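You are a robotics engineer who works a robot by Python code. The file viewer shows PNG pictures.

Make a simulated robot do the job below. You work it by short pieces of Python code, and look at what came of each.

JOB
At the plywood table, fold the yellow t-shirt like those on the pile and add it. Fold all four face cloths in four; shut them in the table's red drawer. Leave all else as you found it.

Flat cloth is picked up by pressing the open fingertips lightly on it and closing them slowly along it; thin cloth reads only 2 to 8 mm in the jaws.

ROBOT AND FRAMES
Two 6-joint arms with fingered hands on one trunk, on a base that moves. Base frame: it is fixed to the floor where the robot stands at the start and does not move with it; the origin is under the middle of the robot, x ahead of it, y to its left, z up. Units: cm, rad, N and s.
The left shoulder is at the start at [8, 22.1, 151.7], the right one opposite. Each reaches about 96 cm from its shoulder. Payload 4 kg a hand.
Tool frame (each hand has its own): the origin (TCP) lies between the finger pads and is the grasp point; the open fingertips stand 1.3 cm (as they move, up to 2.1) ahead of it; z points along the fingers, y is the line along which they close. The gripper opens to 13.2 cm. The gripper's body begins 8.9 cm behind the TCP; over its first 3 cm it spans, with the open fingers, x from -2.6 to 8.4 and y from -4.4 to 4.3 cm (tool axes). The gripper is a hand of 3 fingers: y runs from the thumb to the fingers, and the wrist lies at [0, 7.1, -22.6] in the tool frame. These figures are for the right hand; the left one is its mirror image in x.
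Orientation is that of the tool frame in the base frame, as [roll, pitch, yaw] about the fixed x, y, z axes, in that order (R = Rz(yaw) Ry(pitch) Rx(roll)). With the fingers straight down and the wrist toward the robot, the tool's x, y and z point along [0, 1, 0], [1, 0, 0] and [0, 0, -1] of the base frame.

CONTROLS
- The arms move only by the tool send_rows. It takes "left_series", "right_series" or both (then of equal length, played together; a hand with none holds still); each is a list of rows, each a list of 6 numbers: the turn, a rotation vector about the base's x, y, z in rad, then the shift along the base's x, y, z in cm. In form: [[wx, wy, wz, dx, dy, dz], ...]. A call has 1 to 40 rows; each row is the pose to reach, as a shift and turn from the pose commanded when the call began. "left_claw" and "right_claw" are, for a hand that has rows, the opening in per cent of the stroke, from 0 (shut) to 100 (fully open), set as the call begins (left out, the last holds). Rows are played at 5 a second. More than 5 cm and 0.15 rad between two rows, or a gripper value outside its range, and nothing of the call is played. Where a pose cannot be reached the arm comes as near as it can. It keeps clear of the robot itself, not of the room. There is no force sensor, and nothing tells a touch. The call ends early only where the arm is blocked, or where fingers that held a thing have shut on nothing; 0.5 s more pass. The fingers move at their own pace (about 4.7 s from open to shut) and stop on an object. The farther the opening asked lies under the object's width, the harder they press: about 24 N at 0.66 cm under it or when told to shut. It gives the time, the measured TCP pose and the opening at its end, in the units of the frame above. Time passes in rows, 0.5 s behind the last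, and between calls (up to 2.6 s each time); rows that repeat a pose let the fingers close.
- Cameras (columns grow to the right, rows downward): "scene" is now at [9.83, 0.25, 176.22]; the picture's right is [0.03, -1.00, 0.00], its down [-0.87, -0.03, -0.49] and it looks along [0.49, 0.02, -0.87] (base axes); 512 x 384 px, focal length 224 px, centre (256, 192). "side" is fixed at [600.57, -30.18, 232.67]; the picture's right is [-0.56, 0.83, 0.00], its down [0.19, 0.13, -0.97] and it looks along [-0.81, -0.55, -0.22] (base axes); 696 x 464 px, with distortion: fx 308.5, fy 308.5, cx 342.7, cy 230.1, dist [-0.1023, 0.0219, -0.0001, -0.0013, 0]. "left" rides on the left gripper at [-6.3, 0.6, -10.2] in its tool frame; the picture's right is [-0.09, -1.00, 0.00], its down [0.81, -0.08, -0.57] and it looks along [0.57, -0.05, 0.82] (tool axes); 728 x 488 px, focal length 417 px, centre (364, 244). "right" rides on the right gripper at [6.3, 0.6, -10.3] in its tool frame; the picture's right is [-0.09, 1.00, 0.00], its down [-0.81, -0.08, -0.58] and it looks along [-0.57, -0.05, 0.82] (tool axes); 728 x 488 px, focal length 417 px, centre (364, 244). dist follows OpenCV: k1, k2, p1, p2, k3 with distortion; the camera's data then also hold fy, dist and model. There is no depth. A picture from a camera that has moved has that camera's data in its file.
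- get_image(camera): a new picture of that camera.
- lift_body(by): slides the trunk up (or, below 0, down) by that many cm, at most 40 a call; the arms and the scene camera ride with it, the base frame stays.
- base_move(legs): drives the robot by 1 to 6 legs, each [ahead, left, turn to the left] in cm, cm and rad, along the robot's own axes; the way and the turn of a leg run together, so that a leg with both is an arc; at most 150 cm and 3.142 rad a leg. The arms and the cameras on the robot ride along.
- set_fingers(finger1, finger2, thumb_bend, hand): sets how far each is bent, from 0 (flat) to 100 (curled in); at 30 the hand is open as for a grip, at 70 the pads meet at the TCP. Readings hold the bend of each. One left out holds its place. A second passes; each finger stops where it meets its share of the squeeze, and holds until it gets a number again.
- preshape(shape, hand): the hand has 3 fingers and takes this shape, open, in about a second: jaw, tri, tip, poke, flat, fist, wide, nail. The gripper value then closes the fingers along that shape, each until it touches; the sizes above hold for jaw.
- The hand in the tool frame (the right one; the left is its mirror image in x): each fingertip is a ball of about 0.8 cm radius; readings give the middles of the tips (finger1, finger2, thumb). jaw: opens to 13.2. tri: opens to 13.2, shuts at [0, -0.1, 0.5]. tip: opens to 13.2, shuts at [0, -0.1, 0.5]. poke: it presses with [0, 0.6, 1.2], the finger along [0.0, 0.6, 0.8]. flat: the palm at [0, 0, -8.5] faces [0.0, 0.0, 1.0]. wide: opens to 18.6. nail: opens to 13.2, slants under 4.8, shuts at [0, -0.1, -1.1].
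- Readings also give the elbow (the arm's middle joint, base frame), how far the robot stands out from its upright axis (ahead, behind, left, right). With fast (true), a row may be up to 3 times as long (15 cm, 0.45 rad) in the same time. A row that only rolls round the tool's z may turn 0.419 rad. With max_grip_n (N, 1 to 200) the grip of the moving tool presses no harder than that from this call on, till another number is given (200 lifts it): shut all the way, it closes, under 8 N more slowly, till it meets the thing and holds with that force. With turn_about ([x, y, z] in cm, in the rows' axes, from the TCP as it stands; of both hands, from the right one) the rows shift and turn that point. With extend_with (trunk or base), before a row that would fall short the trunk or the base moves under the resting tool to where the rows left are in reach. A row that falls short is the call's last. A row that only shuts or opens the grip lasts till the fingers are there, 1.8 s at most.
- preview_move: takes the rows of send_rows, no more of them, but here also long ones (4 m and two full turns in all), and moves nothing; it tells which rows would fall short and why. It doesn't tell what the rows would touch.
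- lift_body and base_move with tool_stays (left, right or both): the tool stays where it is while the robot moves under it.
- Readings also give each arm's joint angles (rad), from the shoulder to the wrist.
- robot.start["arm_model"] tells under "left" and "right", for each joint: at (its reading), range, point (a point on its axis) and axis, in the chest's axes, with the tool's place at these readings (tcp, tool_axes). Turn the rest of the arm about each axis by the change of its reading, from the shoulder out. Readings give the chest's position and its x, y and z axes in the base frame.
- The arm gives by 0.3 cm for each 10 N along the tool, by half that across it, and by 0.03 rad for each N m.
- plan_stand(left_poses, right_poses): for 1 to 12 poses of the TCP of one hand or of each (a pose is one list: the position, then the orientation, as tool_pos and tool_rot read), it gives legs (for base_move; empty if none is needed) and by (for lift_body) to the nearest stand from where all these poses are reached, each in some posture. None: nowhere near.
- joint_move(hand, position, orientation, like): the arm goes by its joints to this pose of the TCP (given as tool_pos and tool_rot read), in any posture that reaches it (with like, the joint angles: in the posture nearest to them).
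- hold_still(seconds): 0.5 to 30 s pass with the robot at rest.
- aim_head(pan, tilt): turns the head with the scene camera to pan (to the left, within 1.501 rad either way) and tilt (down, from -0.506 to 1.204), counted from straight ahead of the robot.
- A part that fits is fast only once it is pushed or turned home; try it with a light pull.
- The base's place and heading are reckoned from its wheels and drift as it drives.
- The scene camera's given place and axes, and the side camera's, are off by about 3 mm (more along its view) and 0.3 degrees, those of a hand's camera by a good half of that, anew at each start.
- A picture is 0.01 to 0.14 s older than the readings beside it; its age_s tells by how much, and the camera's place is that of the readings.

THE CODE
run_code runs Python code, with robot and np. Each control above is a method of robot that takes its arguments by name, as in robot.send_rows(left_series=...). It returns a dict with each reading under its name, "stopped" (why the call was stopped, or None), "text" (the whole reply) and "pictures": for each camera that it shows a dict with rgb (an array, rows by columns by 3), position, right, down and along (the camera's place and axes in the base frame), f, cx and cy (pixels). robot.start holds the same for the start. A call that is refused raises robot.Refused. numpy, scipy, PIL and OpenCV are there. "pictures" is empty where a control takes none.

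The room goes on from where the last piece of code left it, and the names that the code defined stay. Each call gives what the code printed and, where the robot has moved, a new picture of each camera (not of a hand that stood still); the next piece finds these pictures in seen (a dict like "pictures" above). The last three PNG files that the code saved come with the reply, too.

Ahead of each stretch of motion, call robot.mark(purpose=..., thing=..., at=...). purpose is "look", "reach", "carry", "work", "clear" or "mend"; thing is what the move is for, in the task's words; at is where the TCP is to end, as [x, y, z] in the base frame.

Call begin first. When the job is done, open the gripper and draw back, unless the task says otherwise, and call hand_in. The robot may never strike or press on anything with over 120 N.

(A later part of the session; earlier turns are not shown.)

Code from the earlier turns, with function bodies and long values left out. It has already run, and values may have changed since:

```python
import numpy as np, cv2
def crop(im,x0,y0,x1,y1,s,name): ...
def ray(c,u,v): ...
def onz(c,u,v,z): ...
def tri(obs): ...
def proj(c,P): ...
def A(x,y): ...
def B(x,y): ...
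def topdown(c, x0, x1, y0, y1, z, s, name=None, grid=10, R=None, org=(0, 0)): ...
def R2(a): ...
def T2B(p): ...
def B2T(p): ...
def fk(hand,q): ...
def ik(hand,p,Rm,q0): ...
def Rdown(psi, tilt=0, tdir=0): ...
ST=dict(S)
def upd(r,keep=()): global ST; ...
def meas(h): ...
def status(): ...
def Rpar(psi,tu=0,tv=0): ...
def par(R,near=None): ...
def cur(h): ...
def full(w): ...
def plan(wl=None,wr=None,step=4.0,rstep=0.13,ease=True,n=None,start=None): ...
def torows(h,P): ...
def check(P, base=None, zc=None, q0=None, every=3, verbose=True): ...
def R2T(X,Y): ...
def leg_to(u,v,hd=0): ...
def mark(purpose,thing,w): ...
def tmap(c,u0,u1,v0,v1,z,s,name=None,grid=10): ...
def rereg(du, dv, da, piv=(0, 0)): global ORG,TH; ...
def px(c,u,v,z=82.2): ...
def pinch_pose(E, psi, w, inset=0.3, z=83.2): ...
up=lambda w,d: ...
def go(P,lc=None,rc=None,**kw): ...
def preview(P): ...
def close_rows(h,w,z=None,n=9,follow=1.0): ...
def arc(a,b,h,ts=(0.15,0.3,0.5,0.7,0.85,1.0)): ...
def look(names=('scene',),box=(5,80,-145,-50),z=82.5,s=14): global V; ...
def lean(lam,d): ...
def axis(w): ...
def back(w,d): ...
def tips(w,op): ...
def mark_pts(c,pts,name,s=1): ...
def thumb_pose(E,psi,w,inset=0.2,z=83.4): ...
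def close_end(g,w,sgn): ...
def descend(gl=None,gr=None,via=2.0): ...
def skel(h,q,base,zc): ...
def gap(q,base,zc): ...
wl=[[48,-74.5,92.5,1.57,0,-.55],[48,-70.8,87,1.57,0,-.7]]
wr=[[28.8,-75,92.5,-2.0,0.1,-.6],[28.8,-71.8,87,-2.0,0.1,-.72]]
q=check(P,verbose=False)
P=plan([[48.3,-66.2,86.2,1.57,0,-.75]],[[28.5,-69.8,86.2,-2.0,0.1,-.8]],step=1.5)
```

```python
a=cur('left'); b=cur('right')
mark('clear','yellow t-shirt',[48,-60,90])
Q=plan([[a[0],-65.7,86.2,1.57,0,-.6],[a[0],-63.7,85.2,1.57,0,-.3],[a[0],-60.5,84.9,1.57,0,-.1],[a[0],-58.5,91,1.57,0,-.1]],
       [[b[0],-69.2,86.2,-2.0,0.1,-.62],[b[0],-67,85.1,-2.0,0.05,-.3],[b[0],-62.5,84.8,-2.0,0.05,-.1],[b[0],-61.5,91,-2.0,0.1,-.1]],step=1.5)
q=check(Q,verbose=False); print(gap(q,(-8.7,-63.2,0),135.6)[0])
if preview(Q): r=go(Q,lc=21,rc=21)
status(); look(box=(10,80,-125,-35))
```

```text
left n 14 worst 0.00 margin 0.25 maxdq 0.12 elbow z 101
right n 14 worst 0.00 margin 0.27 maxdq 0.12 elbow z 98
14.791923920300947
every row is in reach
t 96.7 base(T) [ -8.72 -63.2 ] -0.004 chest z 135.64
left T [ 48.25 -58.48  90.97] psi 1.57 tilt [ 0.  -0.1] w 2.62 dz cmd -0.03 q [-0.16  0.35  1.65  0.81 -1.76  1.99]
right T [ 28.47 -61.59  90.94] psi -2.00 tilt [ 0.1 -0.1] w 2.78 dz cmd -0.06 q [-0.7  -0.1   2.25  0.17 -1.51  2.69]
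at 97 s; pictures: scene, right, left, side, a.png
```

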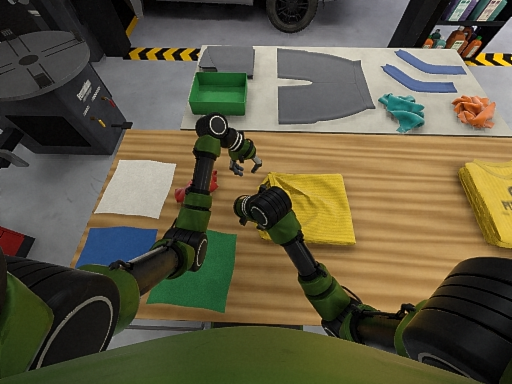

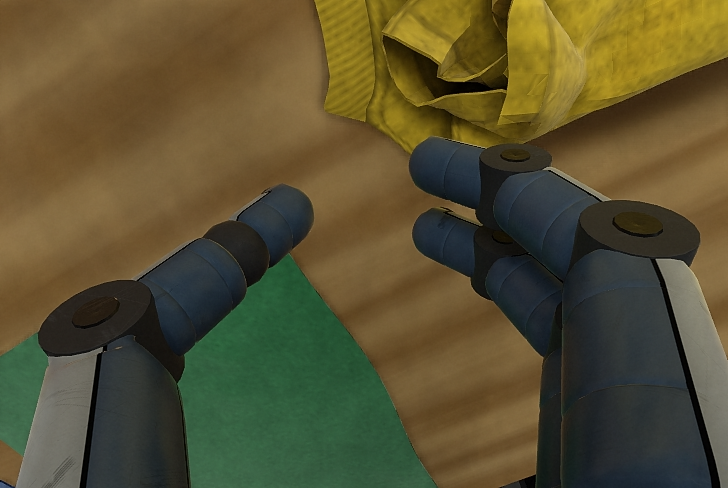

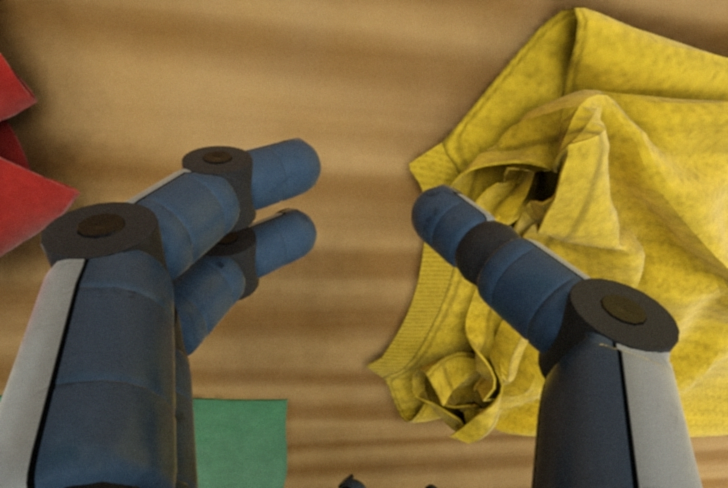

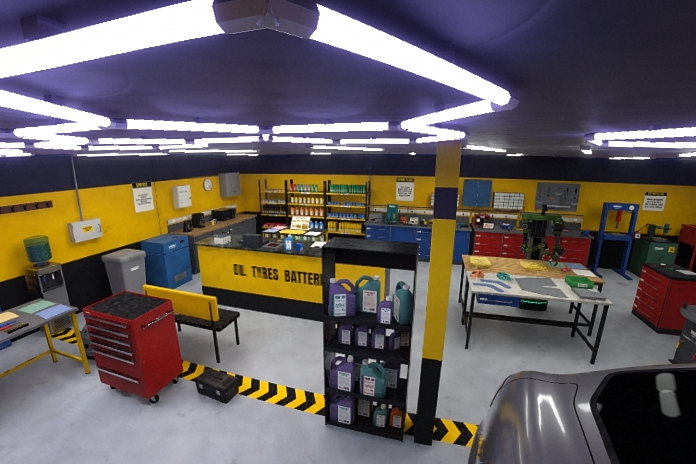

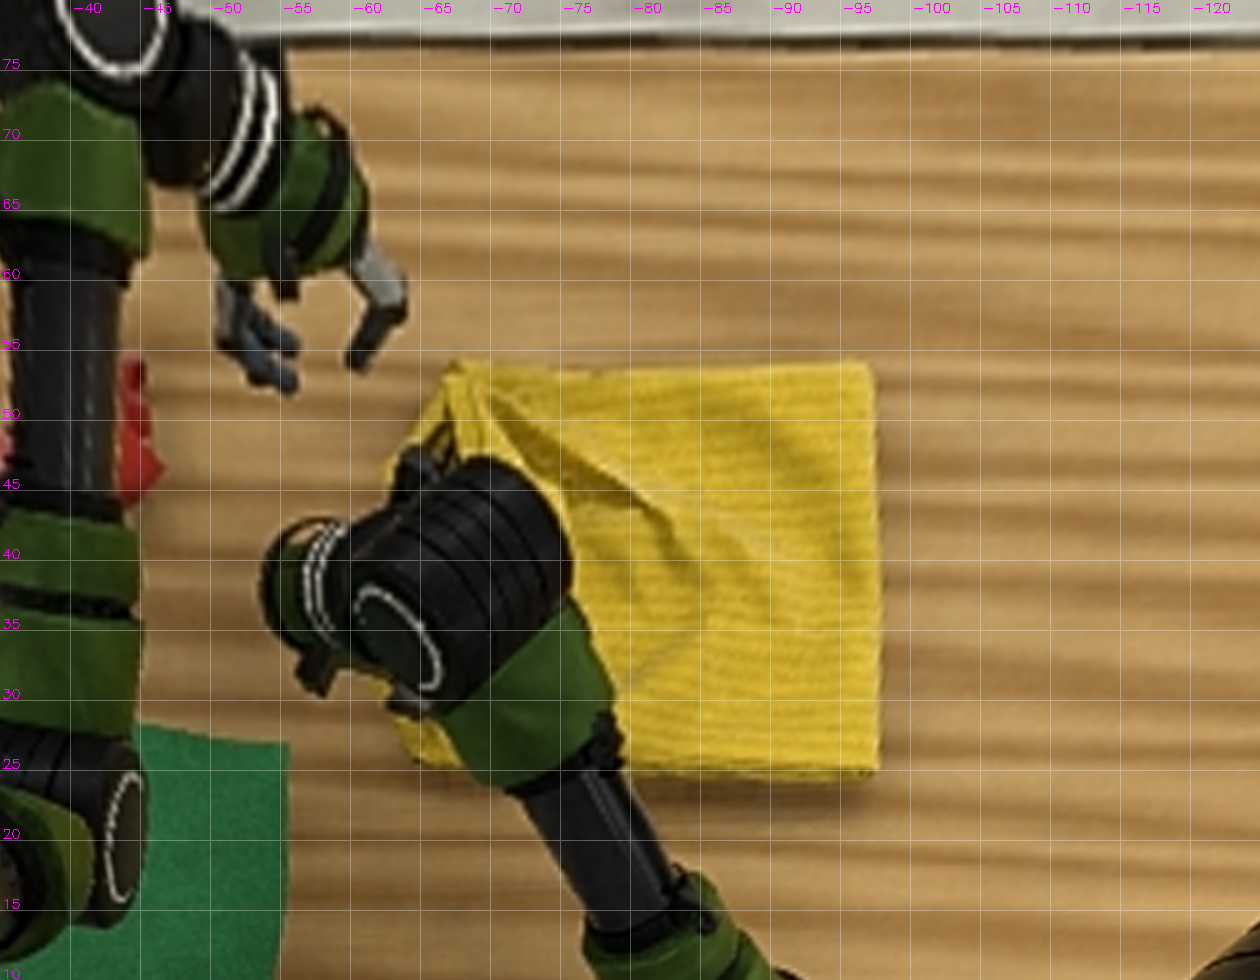

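```python
lc,rc=seen['left'],seen['right']
crop(lc['rgb'],350,0,728,470,2.6,'a.png'); tmap(lc,15,60,-100,-55,84,22,'b.png',5)
print(tri([(lc,600,97),(seen['scene'],*proj(seen['scene'],T2B([53,-68,82.5]))[0])]))
for z in (83,84,85,86,87): print(z,px(lc,600,97,z),px(lc,610,247,z),px(lc,463,441,z),px(rc,503,121,z))
```

```text
(array([113.63, -12.81,  85.79]), [0.07, 0.07])
83 [ 50.22 -69.95  83.  ] [ 41.9  -74.38  83.  ] [ 21.54 -70.26  83.  ] [ 26.3  -67.77  83.  ]
84 [ 50.46 -69.23  84.  ] [ 42.6  -73.41  84.  ] [ 23.36 -69.52  84.  ] [ 26.65 -67.55  84.  ]
85 [ 50.7 -68.5  85. ] [ 43.3  -72.44  85.  ] [ 25.19 -68.77  85.  ] [ 27.   -67.33  85.  ]
86 [ 50.95 -67.78  86.  ] [ 44.   -71.47  86.  ] [ 27.02 -68.03  86.  ] [ 27.36 -67.11  86.  ]
87 [ 51.19 -67.05  87.  ] [ 44.7 -70.5  87. ] [ 28.84 -67.29  87.  ] [ 27.71 -66.9   87.  ]
at 97 s; pictures: a.png, b.png
```

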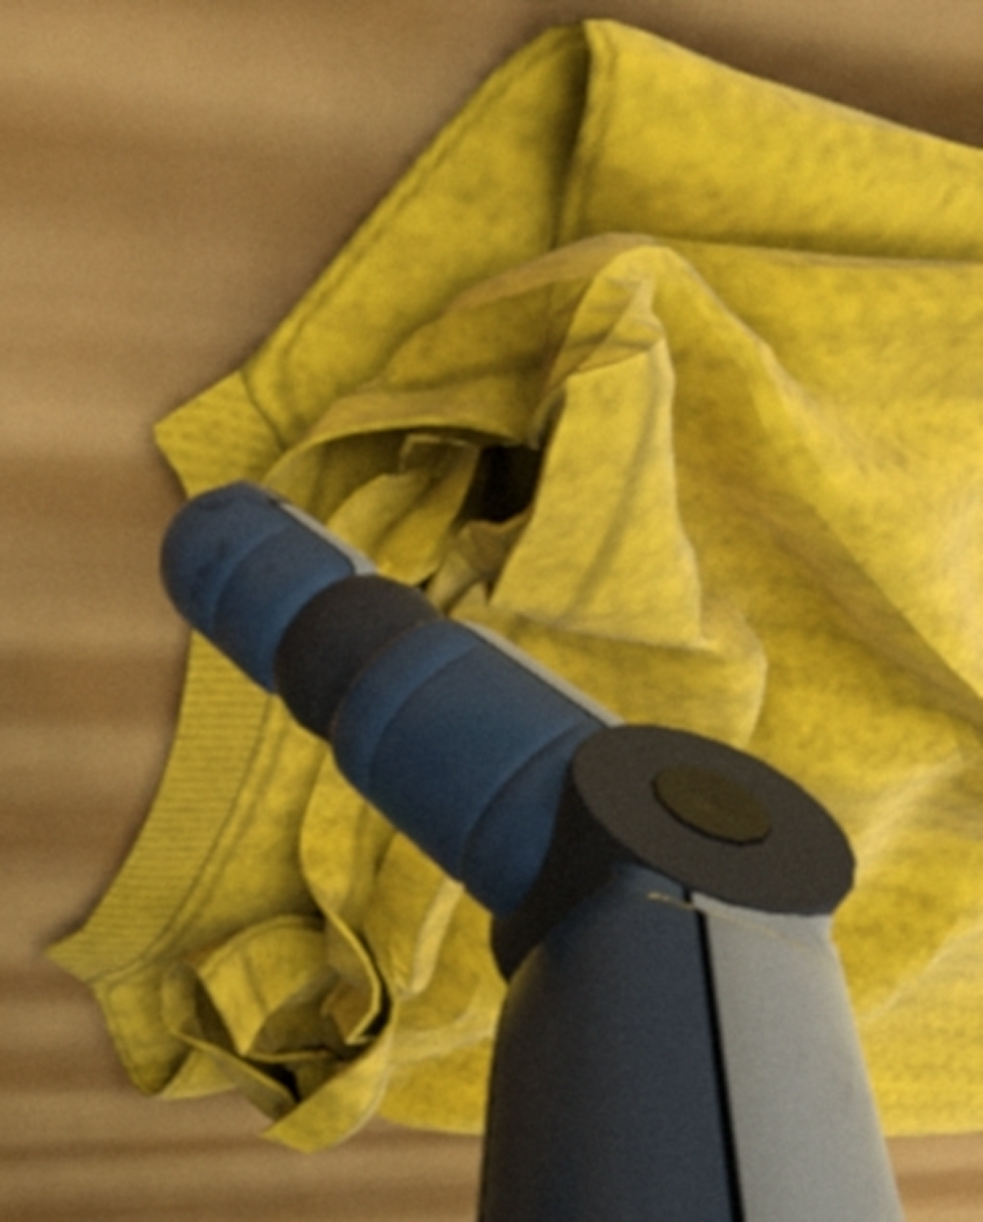

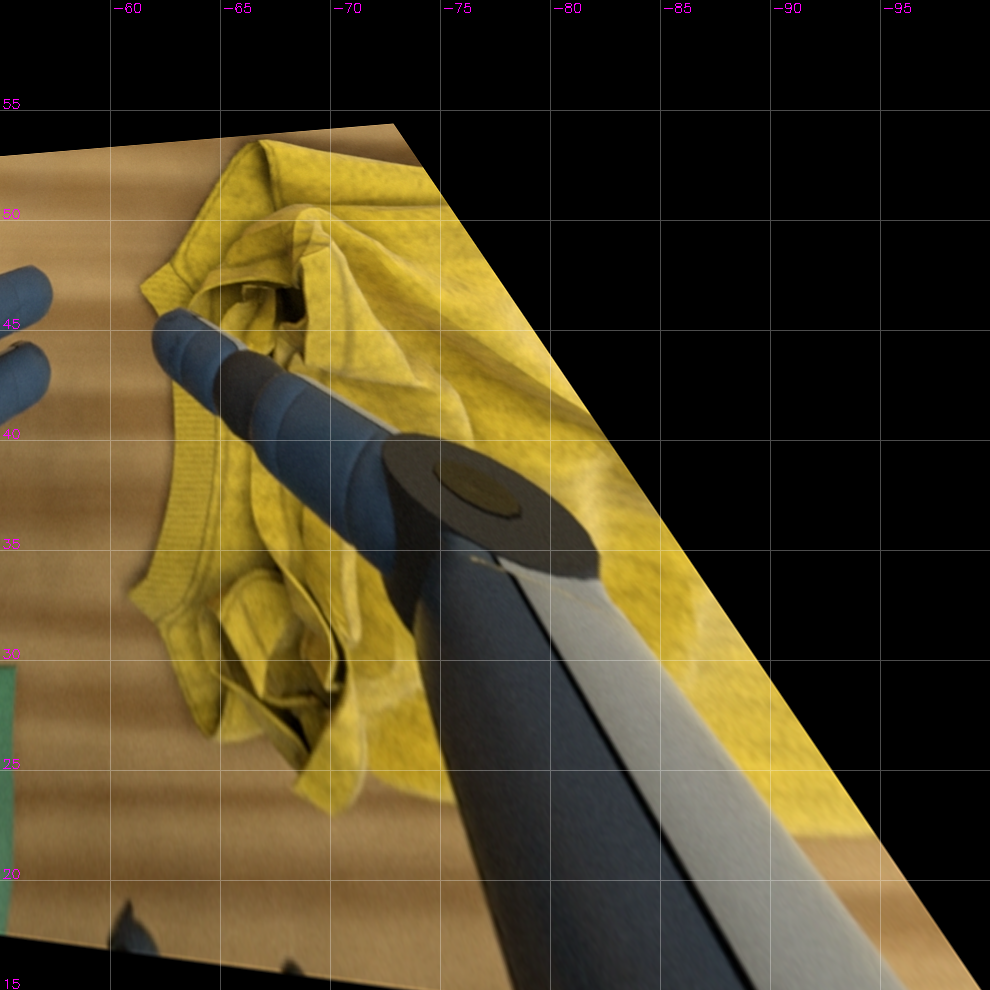

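```python
wl=[[47,-68,92.5,1.8,0,0],[46,-79,89,2.0,0,0],[46,-78,85.2,2.0],[46,-72,84.7,2.0],[46,-64,84.5,2.0],[46,-60.5,84.7,2.0],[46.5,-61,90,2.0]]
wr=[[29,-72,92.5,-2.1,0.05,0],[30,-83,89,-2.2,0,0],[30,-82,85.2,-2.2],[30,-76,84.7,-2.2],[30,-68,84.5,-2.2],[30,-64,84.7,-2.15],[29.5,-64.5,90,-2.1]]
Q=plan(wl,wr,step=2.6); q=check(Q,verbose=False); print(gap(q,(-8.7,-63.2,0),135.6)[0])
mark('work','yellow t-shirt',wl[-2])
if preview(Q): r=go(Q,lc=28,rc=28)
status(); look(box=(10,80,-125,-35))
```

```text
left n 22 worst 0.00 margin 0.26 maxdq 0.09 elbow z 100
right n 22 worst 0.00 margin 0.17 maxdq 0.10 elbow z 98
14.98863851012056
every row is in reach
t 101.6 base(T) [ -8.72 -63.2 ] -0.004 chest z 135.64
left T [ 46.49 -60.99  89.97] psi 2.00 tilt [-0. -0.] w 3.54 dz cmd -0.03 q [-0.29  0.27  1.77  0.51 -1.54  2.4 ]
right T [ 29.54 -64.59  89.94] psi -2.10 tilt [-0.  0.] w 3.67 dz cmd -0.06 q [-0.51 -0.13  2.24  0.33 -1.49  2.7 ]
at 102 s; pictures: scene, right, left, side, a.png
```

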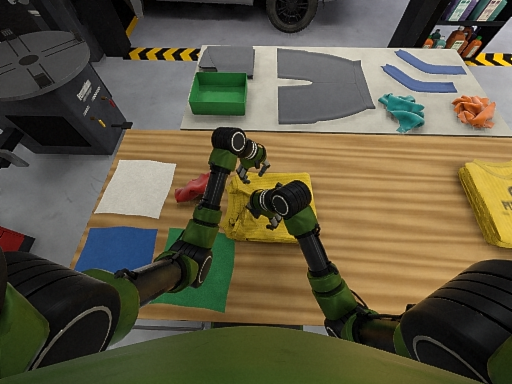

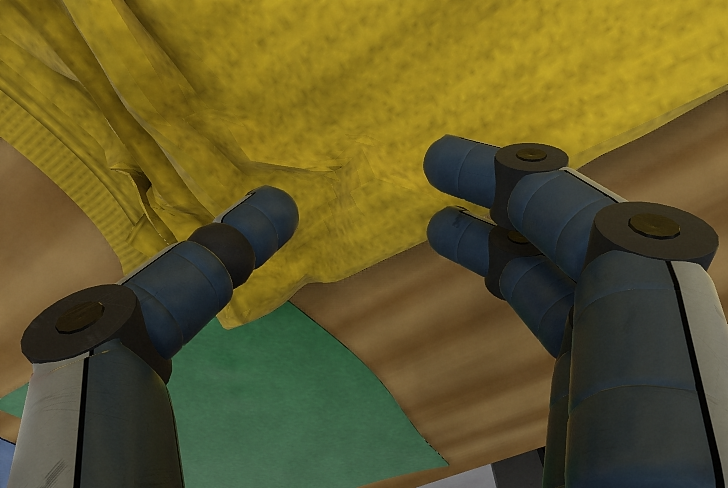

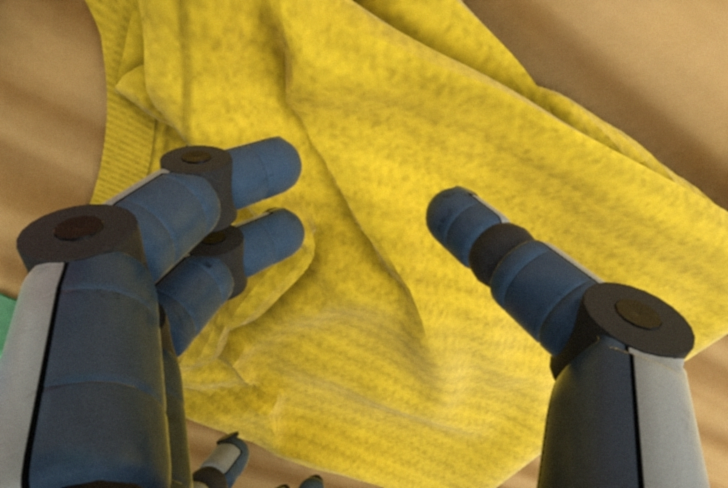

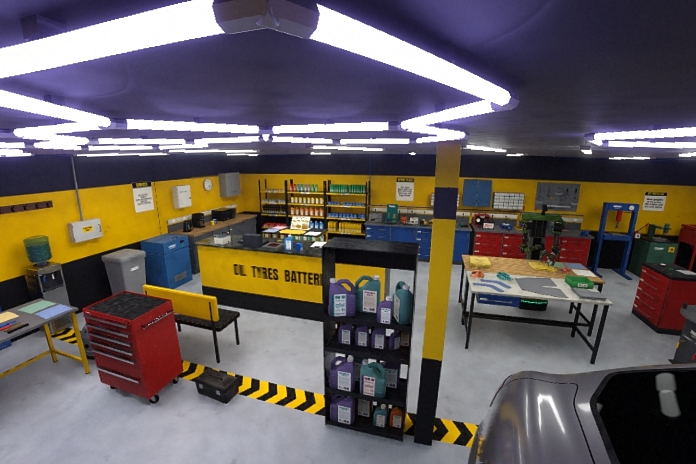

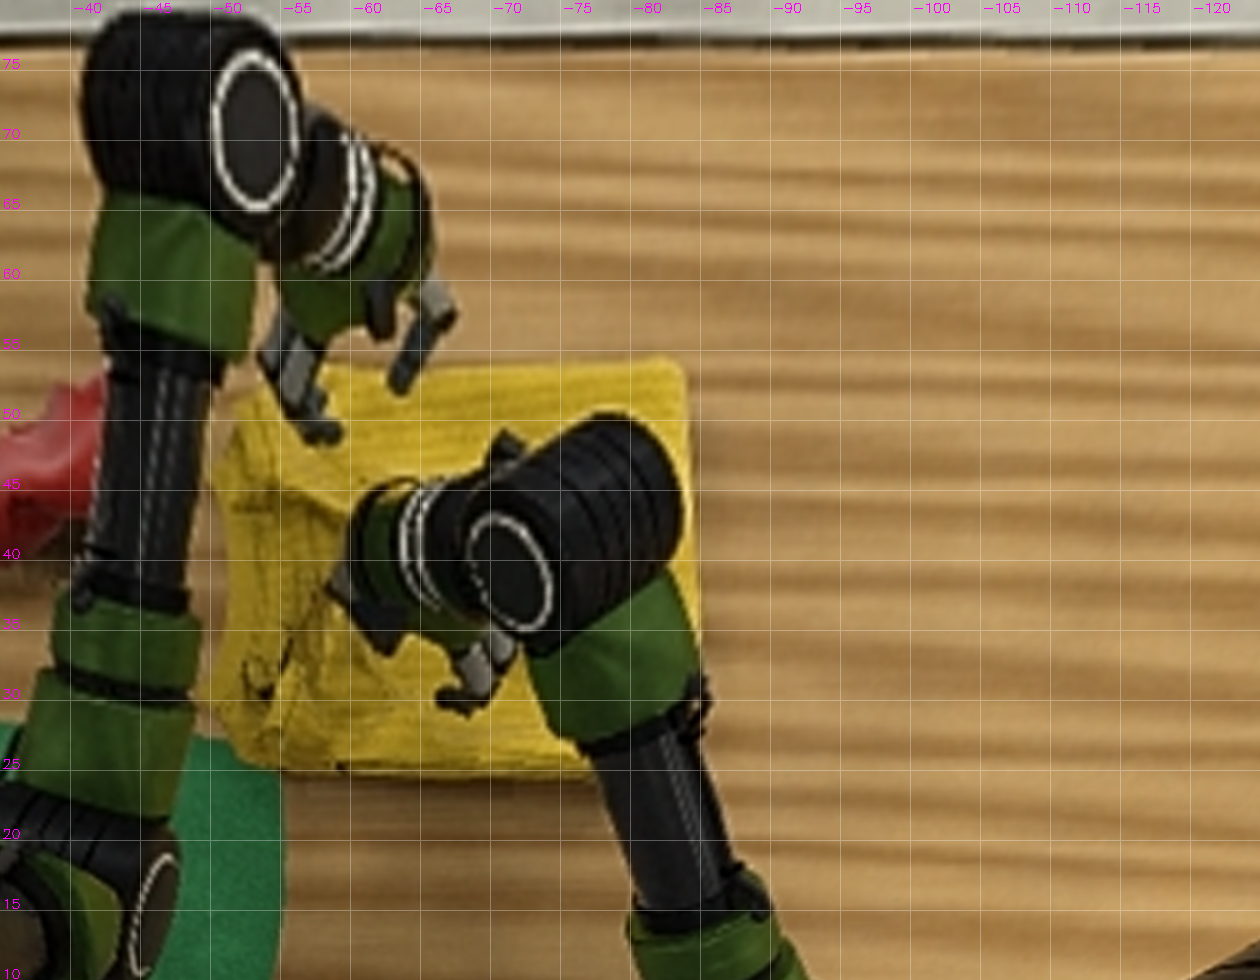

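```python
gl=thumb_pose((48.3,-84.0),1.35,4,inset=-.6,z=83.8); gr=pinch_pose((27.8,-84.6),-1.9,4,inset=-.6,z=83.8); print(gl,gr)
P=plan([up(gl,6)],[up(gr,6)]); q=check(P,verbose=False)
# model check of the carry
def pair(cu,cv,ang,z,pl,pr,ll,lr,half=9.8):
    d=np.array([np.cos(ang),np.sin(ang)])*half
    return [cu+d[0],cv+d[1],z,pl,*ll],[cu-d[0],cv-d[1],z,pr,*lr]
w=[pair(38.7,-80,0,99,1.35,-1.9,(0.1,-.1),(0.2,-.1))]
st={'left':close_end(gl,4,1),'right':close_end(gr,4,-1)}
Pb=plan([x[0] for x in w],[x[1] for x in w],start=st); q=check(Pb,q0=q,every=3)
st={h:up(A[-1],22) for h,A in Pb.items()}
w=[pair(48,-74,.78,123,2.0,-1.25,(.35,-.05),(.5,-.05)),pair(60,-63,1.57,124,2.62,-.5,(.5,0),(.75,0))]
Pc=plan([x[0] for x in w],[x[1] for x in w],start=st); q=check(Pc,q0=q,zc=157.6,every=3)
mark('reach','yellow t-shirt',gl)
if preview(P): r=go(P,lc=4/.132,rc=4/.132)
status()
```

```text
[ 48.79 -81.8   83.8    1.35   0.     0.  ] [ 28.53 -82.47  83.8   -1.9    0.     0.  ]
left n 8 worst 0.00 margin 0.47 maxdq 0.14 elbow z 101
right n 8 worst 0.00 margin 0.15 maxdq 0.11 elbow z 98
l 0 [ 49.14 -80.    85.07   1.35   0.01  -0.01] [-0.55  0.65  1.01  0.66 -1.42  1.88] e 0.00 m 0.58
l 3 [ 48.67 -80.    95.2    1.35   0.08  -0.08] [-0.55  0.62  1.36  0.68 -1.59  2.02] e 0.00 m 0.41
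l 5 [ 48.5  -80.    99.     1.35   0.1   -0.1 ] [-0.55  0.63  1.45  0.69 -1.64  2.07] e 0.00 m 0.36
left n 6 worst 0.00 margin 0.36 maxdq 0.13 elbow z 107
r 0 [ 29.11 -80.66  85.07  -1.9    0.02  -0.01] [ 0.06 -0.26  2.21  0.67 -1.69  2.  ] e 0.00 m 0.32
r 3 [ 28.96 -80.18  95.2   -1.9    0.15  -0.08] [-0.01 -0.22  2.5   0.6  -1.83  2.14] e 0.00 m 0.07
r 5 [ 28.9 -80.   99.   -1.9   0.2  -0.1] [-0.04 -0.16  2.57  0.58 -1.9   2.2 ] e 0.64 m 0.00
right n 6 worst 0.64 margin 0.00 maxdq 0.11 elbow z 98
l 0 [ 48.91 -79.27 121.14   1.39   0.12  -0.1 ] [-0.54  0.61  1.48  0.67 -1.63  2.09] e 0.00 m 0.38
l 3 [ 52.1  -73.28 122.2    1.7    0.25  -0.07] [-0.46  0.51  1.66  0.52 -1.51  2.23] e 0.00 m 0.50
l 6 [ 55.23 -66.49 123.06   2.03   0.36  -0.05] [-0.38  0.43  1.8   0.39 -1.35  2.39] e 0.00 m 0.61
l 9 [ 57.86 -59.77 123.65   2.34   0.44  -0.02] [-0.28  0.36  1.86  0.28 -1.2   2.55] e 0.00 m 0.45
l 12 [ 59.8  -53.91 123.98   2.59   0.5   -0.  ] [-0.2   0.33  1.89  0.19 -1.09  2.7 ] e 0.00 m 0.30
l 13 [ 60.01 -53.2  124.     2.62   0.5    0.  ] [-0.19  0.32  1.89  0.18 -1.07  2.72] e 0.00 m 0.28
left n 14 worst 0.00 margin 0.28 maxdq 0.07 elbow z 123
r 0 [ 29.45 -80.14 121.14  -1.86   0.22  -0.1 ] [-0.03 -0.15  2.57  0.6  -1.91  2.16] e 0.41 m 0.00
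r 3 [ 34.64 -80.79 122.2   -1.57   0.37  -0.07] [ 0.03 -0.04  2.48  0.71 -2.    1.86] e 0.00 m 0.01
r 6 [ 41.73 -80.87 123.06  -1.22   0.51  -0.05] [ 0.02  0.07  2.31  0.69 -2.01  1.46] e 1.76 m 0.00
r 9 [ 50.2  -78.23 123.65  -0.86   0.64  -0.02] [-0.07  0.24  2.07  0.54 -2.01  1.09] e 2.44 m 0.00
r 12 [ 58.87 -73.46 123.98  -0.54   0.74  -0.  ] [-0.18  0.46  1.77  0.35 -2.01  0.77] e 1.14 m 0.00
r 13 [ 59.99 -72.8  124.    -0.5    0.75   0.  ] [-0.19  0.49  1.73  0.32 -2.01  0.73] e 0.81 m 0.00
right n 14 worst 2.44 margin 0.00 maxdq 0.13 elbow z 120
every row is in reach
t 103.7 base(T) [ -8.72 -63.2 ] -0.004 chest z 135.64
left T [ 48.69 -81.92  89.79] psi 1.35 tilt [-0. -0.] w 3.86 dz cmd -0.01 q [-0.58  0.68  1.11  0.65 -1.51  1.99]
right T [ 28.5  -82.63  89.79] psi -1.90 tilt [-0.  0.] w 3.86 dz cmd -0.01 q [ 0.14 -0.22  2.33  0.72 -1.86  2.07]
at 104 s; pictures: scene, right, left, side
```

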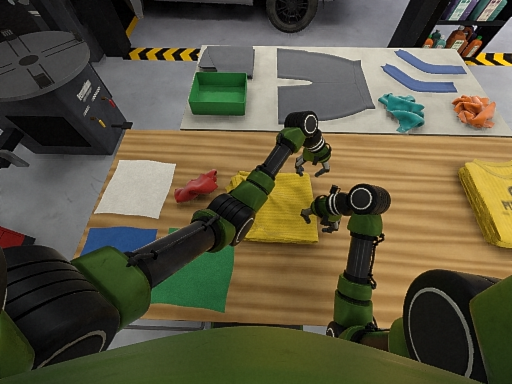

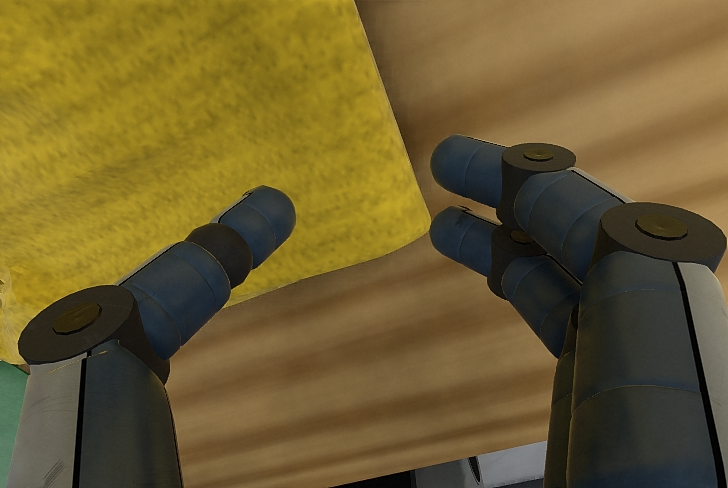

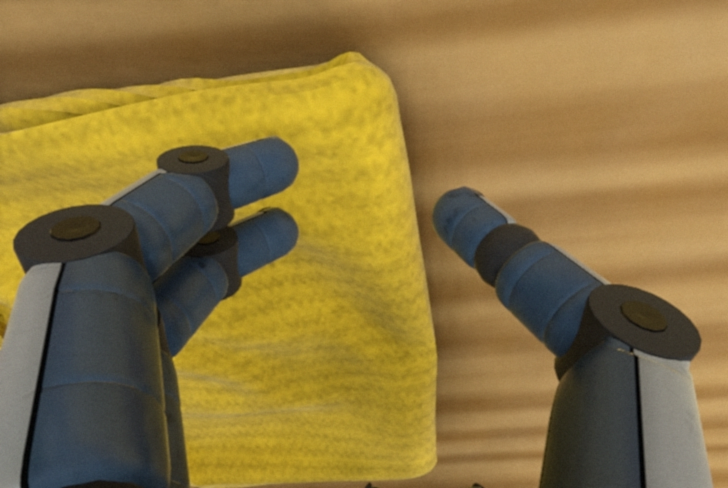

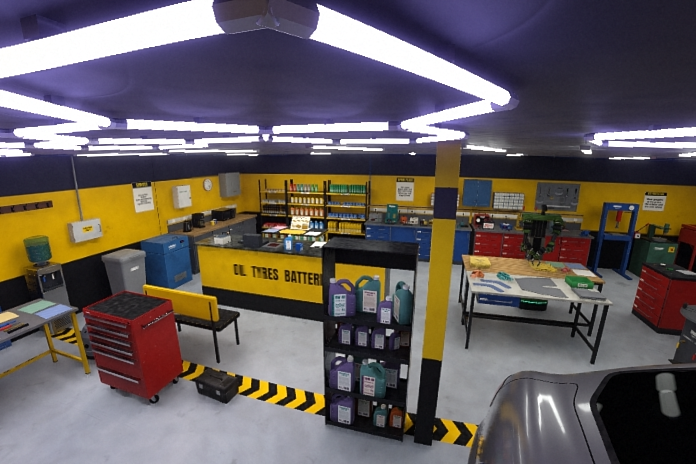

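```python
lc,rc=seen['left'],seen['right']
for z in (83,83.6): print(z,px(lc,402,110,z),px(lc,420,240,z),px(lc,436,465,z),px(lc,358,52,z),'|',px(rc,356,0,z),px(rc,405,145,z),px(rc,429,228,z))
st={'left':close_end(gl,4,1),'right':close_end(gr,4,-1)}
w=[pair(39.5,-80,0,97,1.35,-1.9,(0.15,-.1),(0.25,-.1))]
Pb=plan([x[0] for x in w],[x[1] for x in w],start=st); q1=check(Pb,verbose=False)
st={h:up(A[-1],22.5) for h,A in Pb.items()}
w=[pair(50,-75,.7,121.5,1.95,-1.4,(.5,-.05),(.65,0)),pair(61,-63,1.57,122,2.62,-.62,(.75,0),(.85,0.05))]
Pc=plan([x[0] for x in w],[x[1] for x in w],start=st); q=check(Pc,q0=q1,zc=158.1,every=3); print(gap(q,(-8.7,-63.2,0),158.1))
for bu in (-14,-18):
    w=[pair(68,-158,1.57,114,2.62,-.62,(.75,0),(.85,0.05)),pair(55,-158,1.57,113,2.62,-.6,(.75,0),(.85,0.05)),pair(38,-158,1.57,104,2.62,-.55,(.8,0),(.85,0)),pair(26,-158,1.57,90,2.6,-.5,(.85,0.1),(.85,0))]
    Pd=plan([x[0] for x in w[1:]],[x[1] for x in w[1:]],start={'left':full(w[0][0]),'right':full(w[0][1])}); q2=check(Pd,q0=q,base=(bu,-158,0),zc=158.1,every=5); print(gap(q2,(bu,-158,0),158.1)[0])
```

```text
83 [ 49.58 -83.56  83.  ] [ 43.04 -83.96  83.  ] [ 20.98 -84.1   83.  ] [ 51.97 -82.08  83.  ] | [ 33.13 -84.33  83.  ] [ 27.41 -83.98  83.  ] [ 22.98 -83.52  83.  ]
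83.6 [ 49.78 -83.53  83.6 ] [ 43.47 -83.91  83.6 ] [ 22.18 -84.05  83.6 ] [ 52.08 -82.1   83.6 ] | [ 33.17 -84.36  83.6 ] [ 27.65 -84.02  83.6 ] [ 23.39 -83.58  83.6 ]
left n 6 worst 0.00 margin 0.42 maxdq 0.13 elbow z 107
right n 6 worst 0.00 margin 0.01 maxdq 0.10 elbow z 98
l 0 [ 49.9  -79.41 119.65   1.38   0.17  -0.1 ] [-0.54  0.59  1.46  0.64 -1.56  2.02] e 0.00 m 0.44
l 3 [ 54.37 -74.29 120.8    1.67   0.35  -0.07] [-0.48  0.5   1.6   0.5  -1.38  2.12] e 0.00 m 0.62
l 6 [ 57.89 -67.59 121.56   2.     0.52  -0.05] [-0.4   0.38  1.74  0.37 -1.14  2.25] e 0.00 m 0.75
l 9 [ 60.08 -60.35 121.88   2.33   0.66  -0.02] [-0.3   0.27  1.82  0.28 -0.88  2.41] e 0.00 m 0.59
l 12 [ 60.98 -53.99 122.     2.59   0.74  -0.  ] [-0.21  0.19  1.86  0.21 -0.69  2.58] e 0.00 m 0.42
l 13 [ 61.01 -53.2  122.     2.62   0.75   0.  ] [-0.2   0.18  1.87  0.21 -0.67  2.6 ] e 0.00 m 0.40
left n 14 worst 0.00 margin 0.40 maxdq 0.09 elbow z 122
r 0 [ 30.35 -80.21 119.65  -1.88   0.28  -0.09] [-0.02 -0.23  2.55  0.58 -1.77  2.07] e 0.00 m 0.02
r 3 [ 36.07 -81.17 120.8   -1.66   0.49  -0.04] [ 0.07 -0.16  2.47  0.71 -1.75  1.73] e 0.00 m 0.10
r 6 [ 43.78 -81.25 121.56  -1.35   0.67   0.01] [ 0.09 -0.01  2.29  0.74 -1.79  1.38] e 0.00 m 0.22
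r 9 [ 52.34 -78.22 121.88  -0.99   0.79   0.04] [-0.02  0.19  2.05  0.62 -1.82  1.05] e 0.00 m 0.19
r 12 [ 60.03 -73.45 122.    -0.66   0.85   0.05] [-0.14  0.39  1.78  0.43 -1.82  0.79] e 0.00 m 0.18
r 13 [ 60.99 -72.8  122.    -0.62   0.85   0.05] [-0.15  0.41  1.74  0.4  -1.82  0.75] e 0.00 m 0.18
right n 14 worst 0.00 margin 0.02 maxdq 0.13 elbow z 120
(np.float64(19.600000012238187), array([[ -0.68, -41.15, 158.13],
       [  9.62, -43.18, 121.93],
       [ 41.1 , -49.48, 134.32],
       [ 52.81, -52.95, 130.78],
       [ 60.99, -52.91, 122.  ]]), array([[ -0.68, -85.32, 158.12],
       [ 17.73, -82.47, 125.36],
       [ 48.01, -77.78, 141.  ],
       [ 52.05, -73.08, 129.91],
       [ 61.06, -72.51, 122.  ]]))
l 0 [  66.7  -148.2   113.99    2.62    0.75    0.  ] [-0.16  0.43  1.27  0.49 -0.35  2.29] e 0.00 m 0.71
l 5 [  48.76 -148.2   111.03    2.62    0.76    0.  ] [-0.25 -0.06  1.82  0.23 -0.37  2.56] e 0.00 m 0.45
l 10 [  33.03 -148.2    99.43    2.62    0.82    0.02] [-0.46 -0.42  1.75  0.86  0.18  1.91] e 0.00 m 0.73
l 14 [  26.01 -148.2    90.      2.6     0.85    0.1 ] [-0.76 -0.42  1.41  0.87  0.63  1.95] e 0.00 m 0.74
left n 15 worst 0.00 margin 0.07 maxdq 1.55 elbow z 120
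r 0 [  66.68 -167.8   113.99   -0.62    0.85    0.05] [-0.12  0.65  1.1   0.4  -1.46  0.57] e 0.00 m 0.54
r 5 [  48.74 -167.8   111.03   -0.58    0.85    0.04] [-0.18  0.14  1.79  0.35 -1.63  0.67] e 0.00 m 0.38
r 10 [  33.01 -167.8    99.43   -0.53    0.85    0.  ] [-0.32 -0.29  1.9   0.25 -1.31  0.68] e 0.00 m 0.66
r 14 [  25.99 -167.8    90.     -0.5     0.85    0.  ] [-0.44 -0.4   1.71  0.23 -1.    0.7 ] e 0.00 m 0.75
right n 15 worst 0.00 margin 0.37 maxdq 0.18 elbow z 120
18.54129986479541
l 0 [  66.7  -148.2   113.99    2.62    0.75    0.  ] [-0.15  0.56  1.06  0.65 -0.29  2.13] e 0.00 m 0.88
l 5 [  48.76 -148.2   111.03    2.62    0.76    0.  ] [-0.22  0.04  1.71  0.3  -0.37  2.48] e 0.00 m 0.52
l 10 [  33.03 -148.2    99.43    2.62    0.82    0.02] [-0.39 -0.33  1.69  0.62  0.11  2.14] e 0.00 m 0.82
l 14 [  26.01 -148.2    90.      2.6     0.85    0.1 ] [-0.61 -0.35  1.37  0.68  0.52  2.09] e 0.00 m 0.81
left n 15 worst 0.08 margin 0.00 maxdq 0.86 elbow z 120
r 0 [  66.68 -167.8   113.99   -0.62    0.85    0.05] [-0.11  0.8   0.82  0.41 -1.35  0.51] e 0.00 m 0.65
r 5 [  48.74 -167.8   111.03   -0.58    0.85    0.04] [-0.16  0.24  1.66  0.35 -1.6   0.64] e 0.00 m 0.41
r 10 [  33.01 -167.8    99.43   -0.53    0.85    0.  ] [-0.28 -0.18  1.82  0.26 -1.33  0.65] e 0.00 m 0.67
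r 14 [  25.99 -167.8    90.     -0.5     0.85    0.  ] [-0.37 -0.31  1.64  0.25 -1.04  0.64] e 0.00 m 0.85
right n 15 worst 0.00 margin 0.41 maxdq 0.22 elbow z 120
18.541299751858997
at 104 s; pictures: none, as the robot has not moved
```

```python
gl=thumb_pose((47.6,-83.7),1.4,3.9,inset=-.9,z=83.72); gr=pinch_pose((27.6,-84.1),-1.85,3.9,inset=-1.0,z=83.72)
gl[5]=gr[5]=0.11; print(tips(gl,3.9),tips(gr,3.9))
P=descend(gl,gr)
if preview(P): r=go(P)
status()
if not r['bad']:
    r=go({'left':close_rows('left',3.9,n=9,follow=-.7),'right':close_rows('right',3.9,n=9,follow=.7)},lc=0,rc=0); status(); print(ST['left_fingertips'],ST['right_fingertips'])
```

```text
[[ 47.22 -78.83  83.55]
 [ 49.58 -79.23  83.5 ]
 [ 47.45 -84.52  83.  ]] [[ 28.48 -85.32  82.89]
 [ 26.17 -84.66  82.96]
 [ 28.87 -79.65  83.6 ]]
every row is in reach
t 105.3 base(T) [ -8.72 -63.2 ] -0.004 chest z 135.66
left T [ 47.97 -82.    83.91] psi 1.40 tilt [0.01 0.11] w 3.92 dz cmd 0.19 q [-0.63  0.69  0.93  0.54 -1.37  2.  ]
right T [ 28.06 -82.55  83.79] psi -1.85 tilt [0.   0.11] w 3.94 dz cmd 0.07 q [ 0.23 -0.27  2.15  0.83 -1.78  1.85]
t 107.7 base(T) [ -8.72 -63.2 ] -0.004 chest z 135.65
left T [ 48.14 -80.7   84.  ] psi 1.40 tilt [0.01 0.11] w 0.84 dz cmd 0.28 q [-0.61  0.67  0.97  0.54 -1.4   1.99]
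right T [ 28.44 -81.38  83.9 ] psi -1.85 tilt [-0.    0.11] w 0.51 dz cmd 0.18 q [ 0.18 -0.27  2.15  0.82 -1.75  1.89]
[[-1.19, 1.31, 0.5], [1.17, 1.14, 0.52], [0.06, -0.86, 0.32]] [[1.2, 0.37, 0.62], [-1.14, 0.57, 0.63], [-0.07, -1.97, 0.39]]
at 108 s; pictures: scene, right, left, side
```

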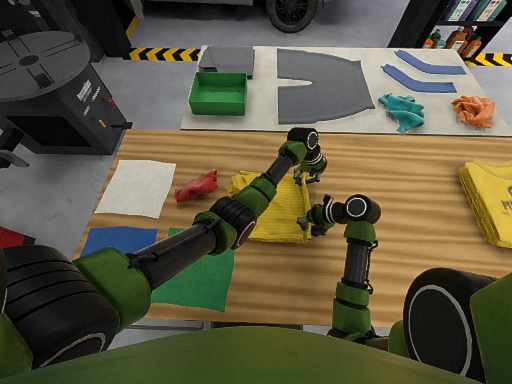

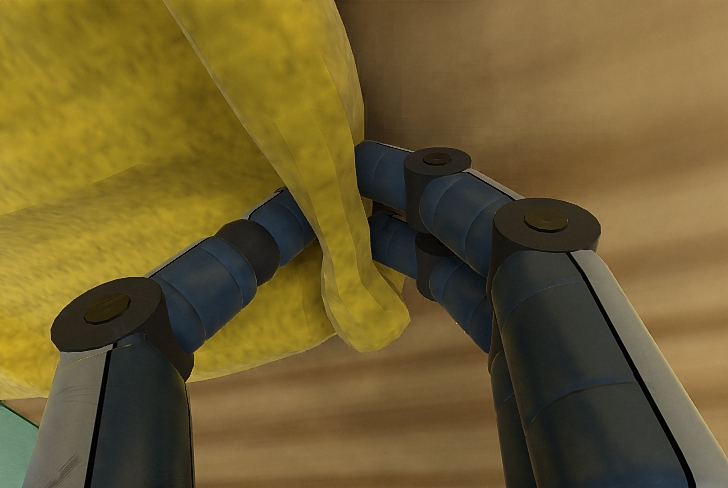

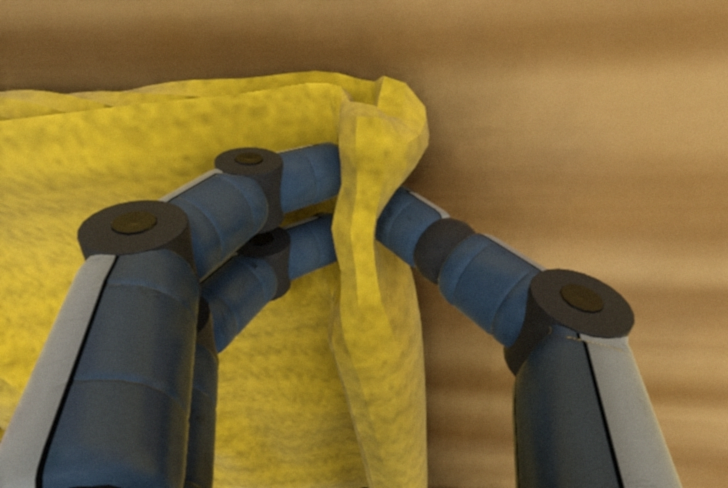

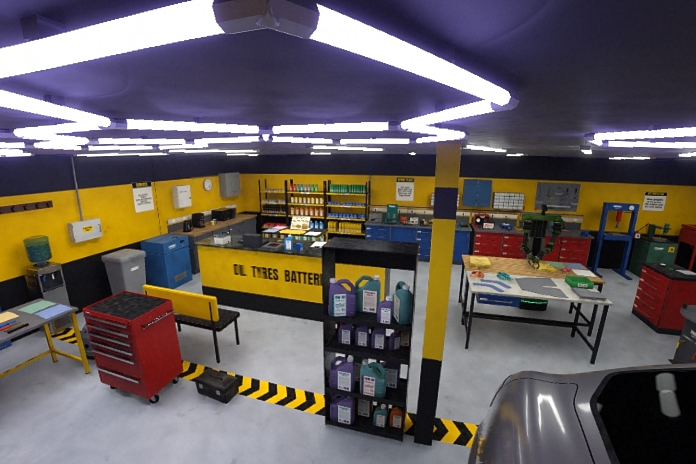

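```python
mark('carry','yellow t-shirt',[26,-158,90])
w=[pair(39,-78.5,0.03,97,1.4,-1.85,(0.12,0.05),(0.25,0.05),half=9.85)]
P=plan([x[0] for x in w],[x[1] for x in w],step=3)
if preview(P):
    r=go(P)
    if not r['bad']: r=upd(robot.lift_body(by=22))
status()
```

```text
every row is in reach
t 113.4 base(T) [ -8.72 -63.2 ] -0.004 chest z 157.63
left T [ 48.93 -78.29 118.9 ] psi 1.40 tilt [0.12 0.05] w 0.86 dz cmd 0.00 q [-0.58  0.62  1.44  0.53 -1.67  2.09]
right T [ 29.26 -79.   118.88] psi -1.85 tilt [0.25 0.05] w 0.62 dz cmd 0.00 q [ 0.05 -0.26  2.55  0.76 -1.77  2.07]
at 113 s; pictures: scene, right, left, side
```

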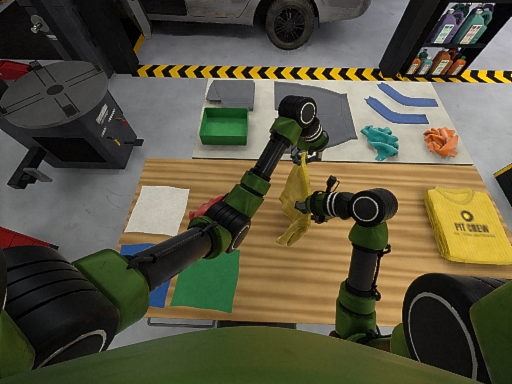

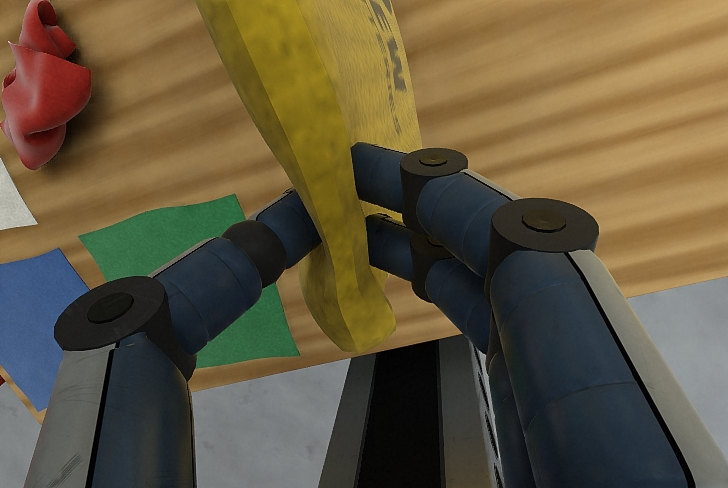

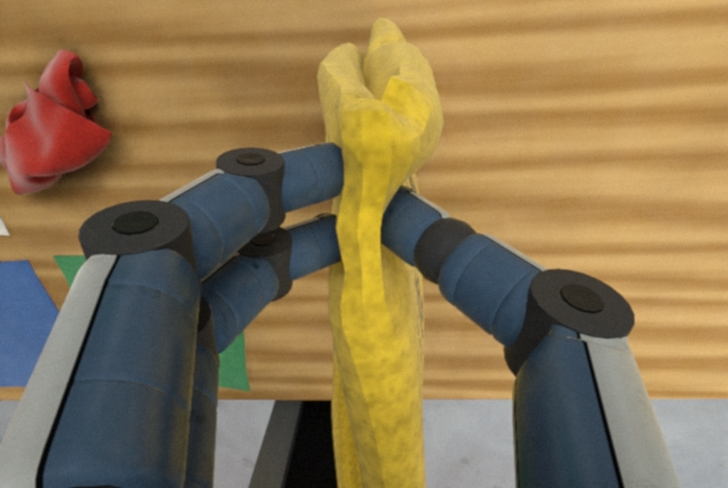

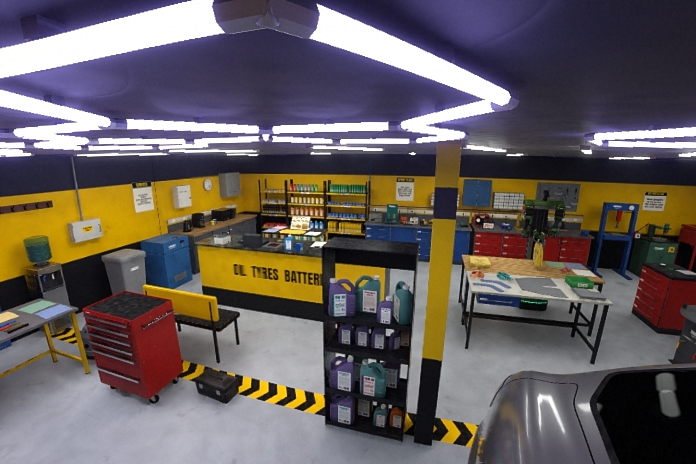

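```python
crop(seen['scene']['rgb'],255,140,345,260,9,'a.png'); crop(seen['side']['rgb'],515,215,565,285,14,'b.png')
Vred=dict(seen)
tmap(seen['scene'],-10,80,-185,5,82.2,7,'c.png');
```

```text
at 113 s; pictures: a.png, b.png, c.png
```

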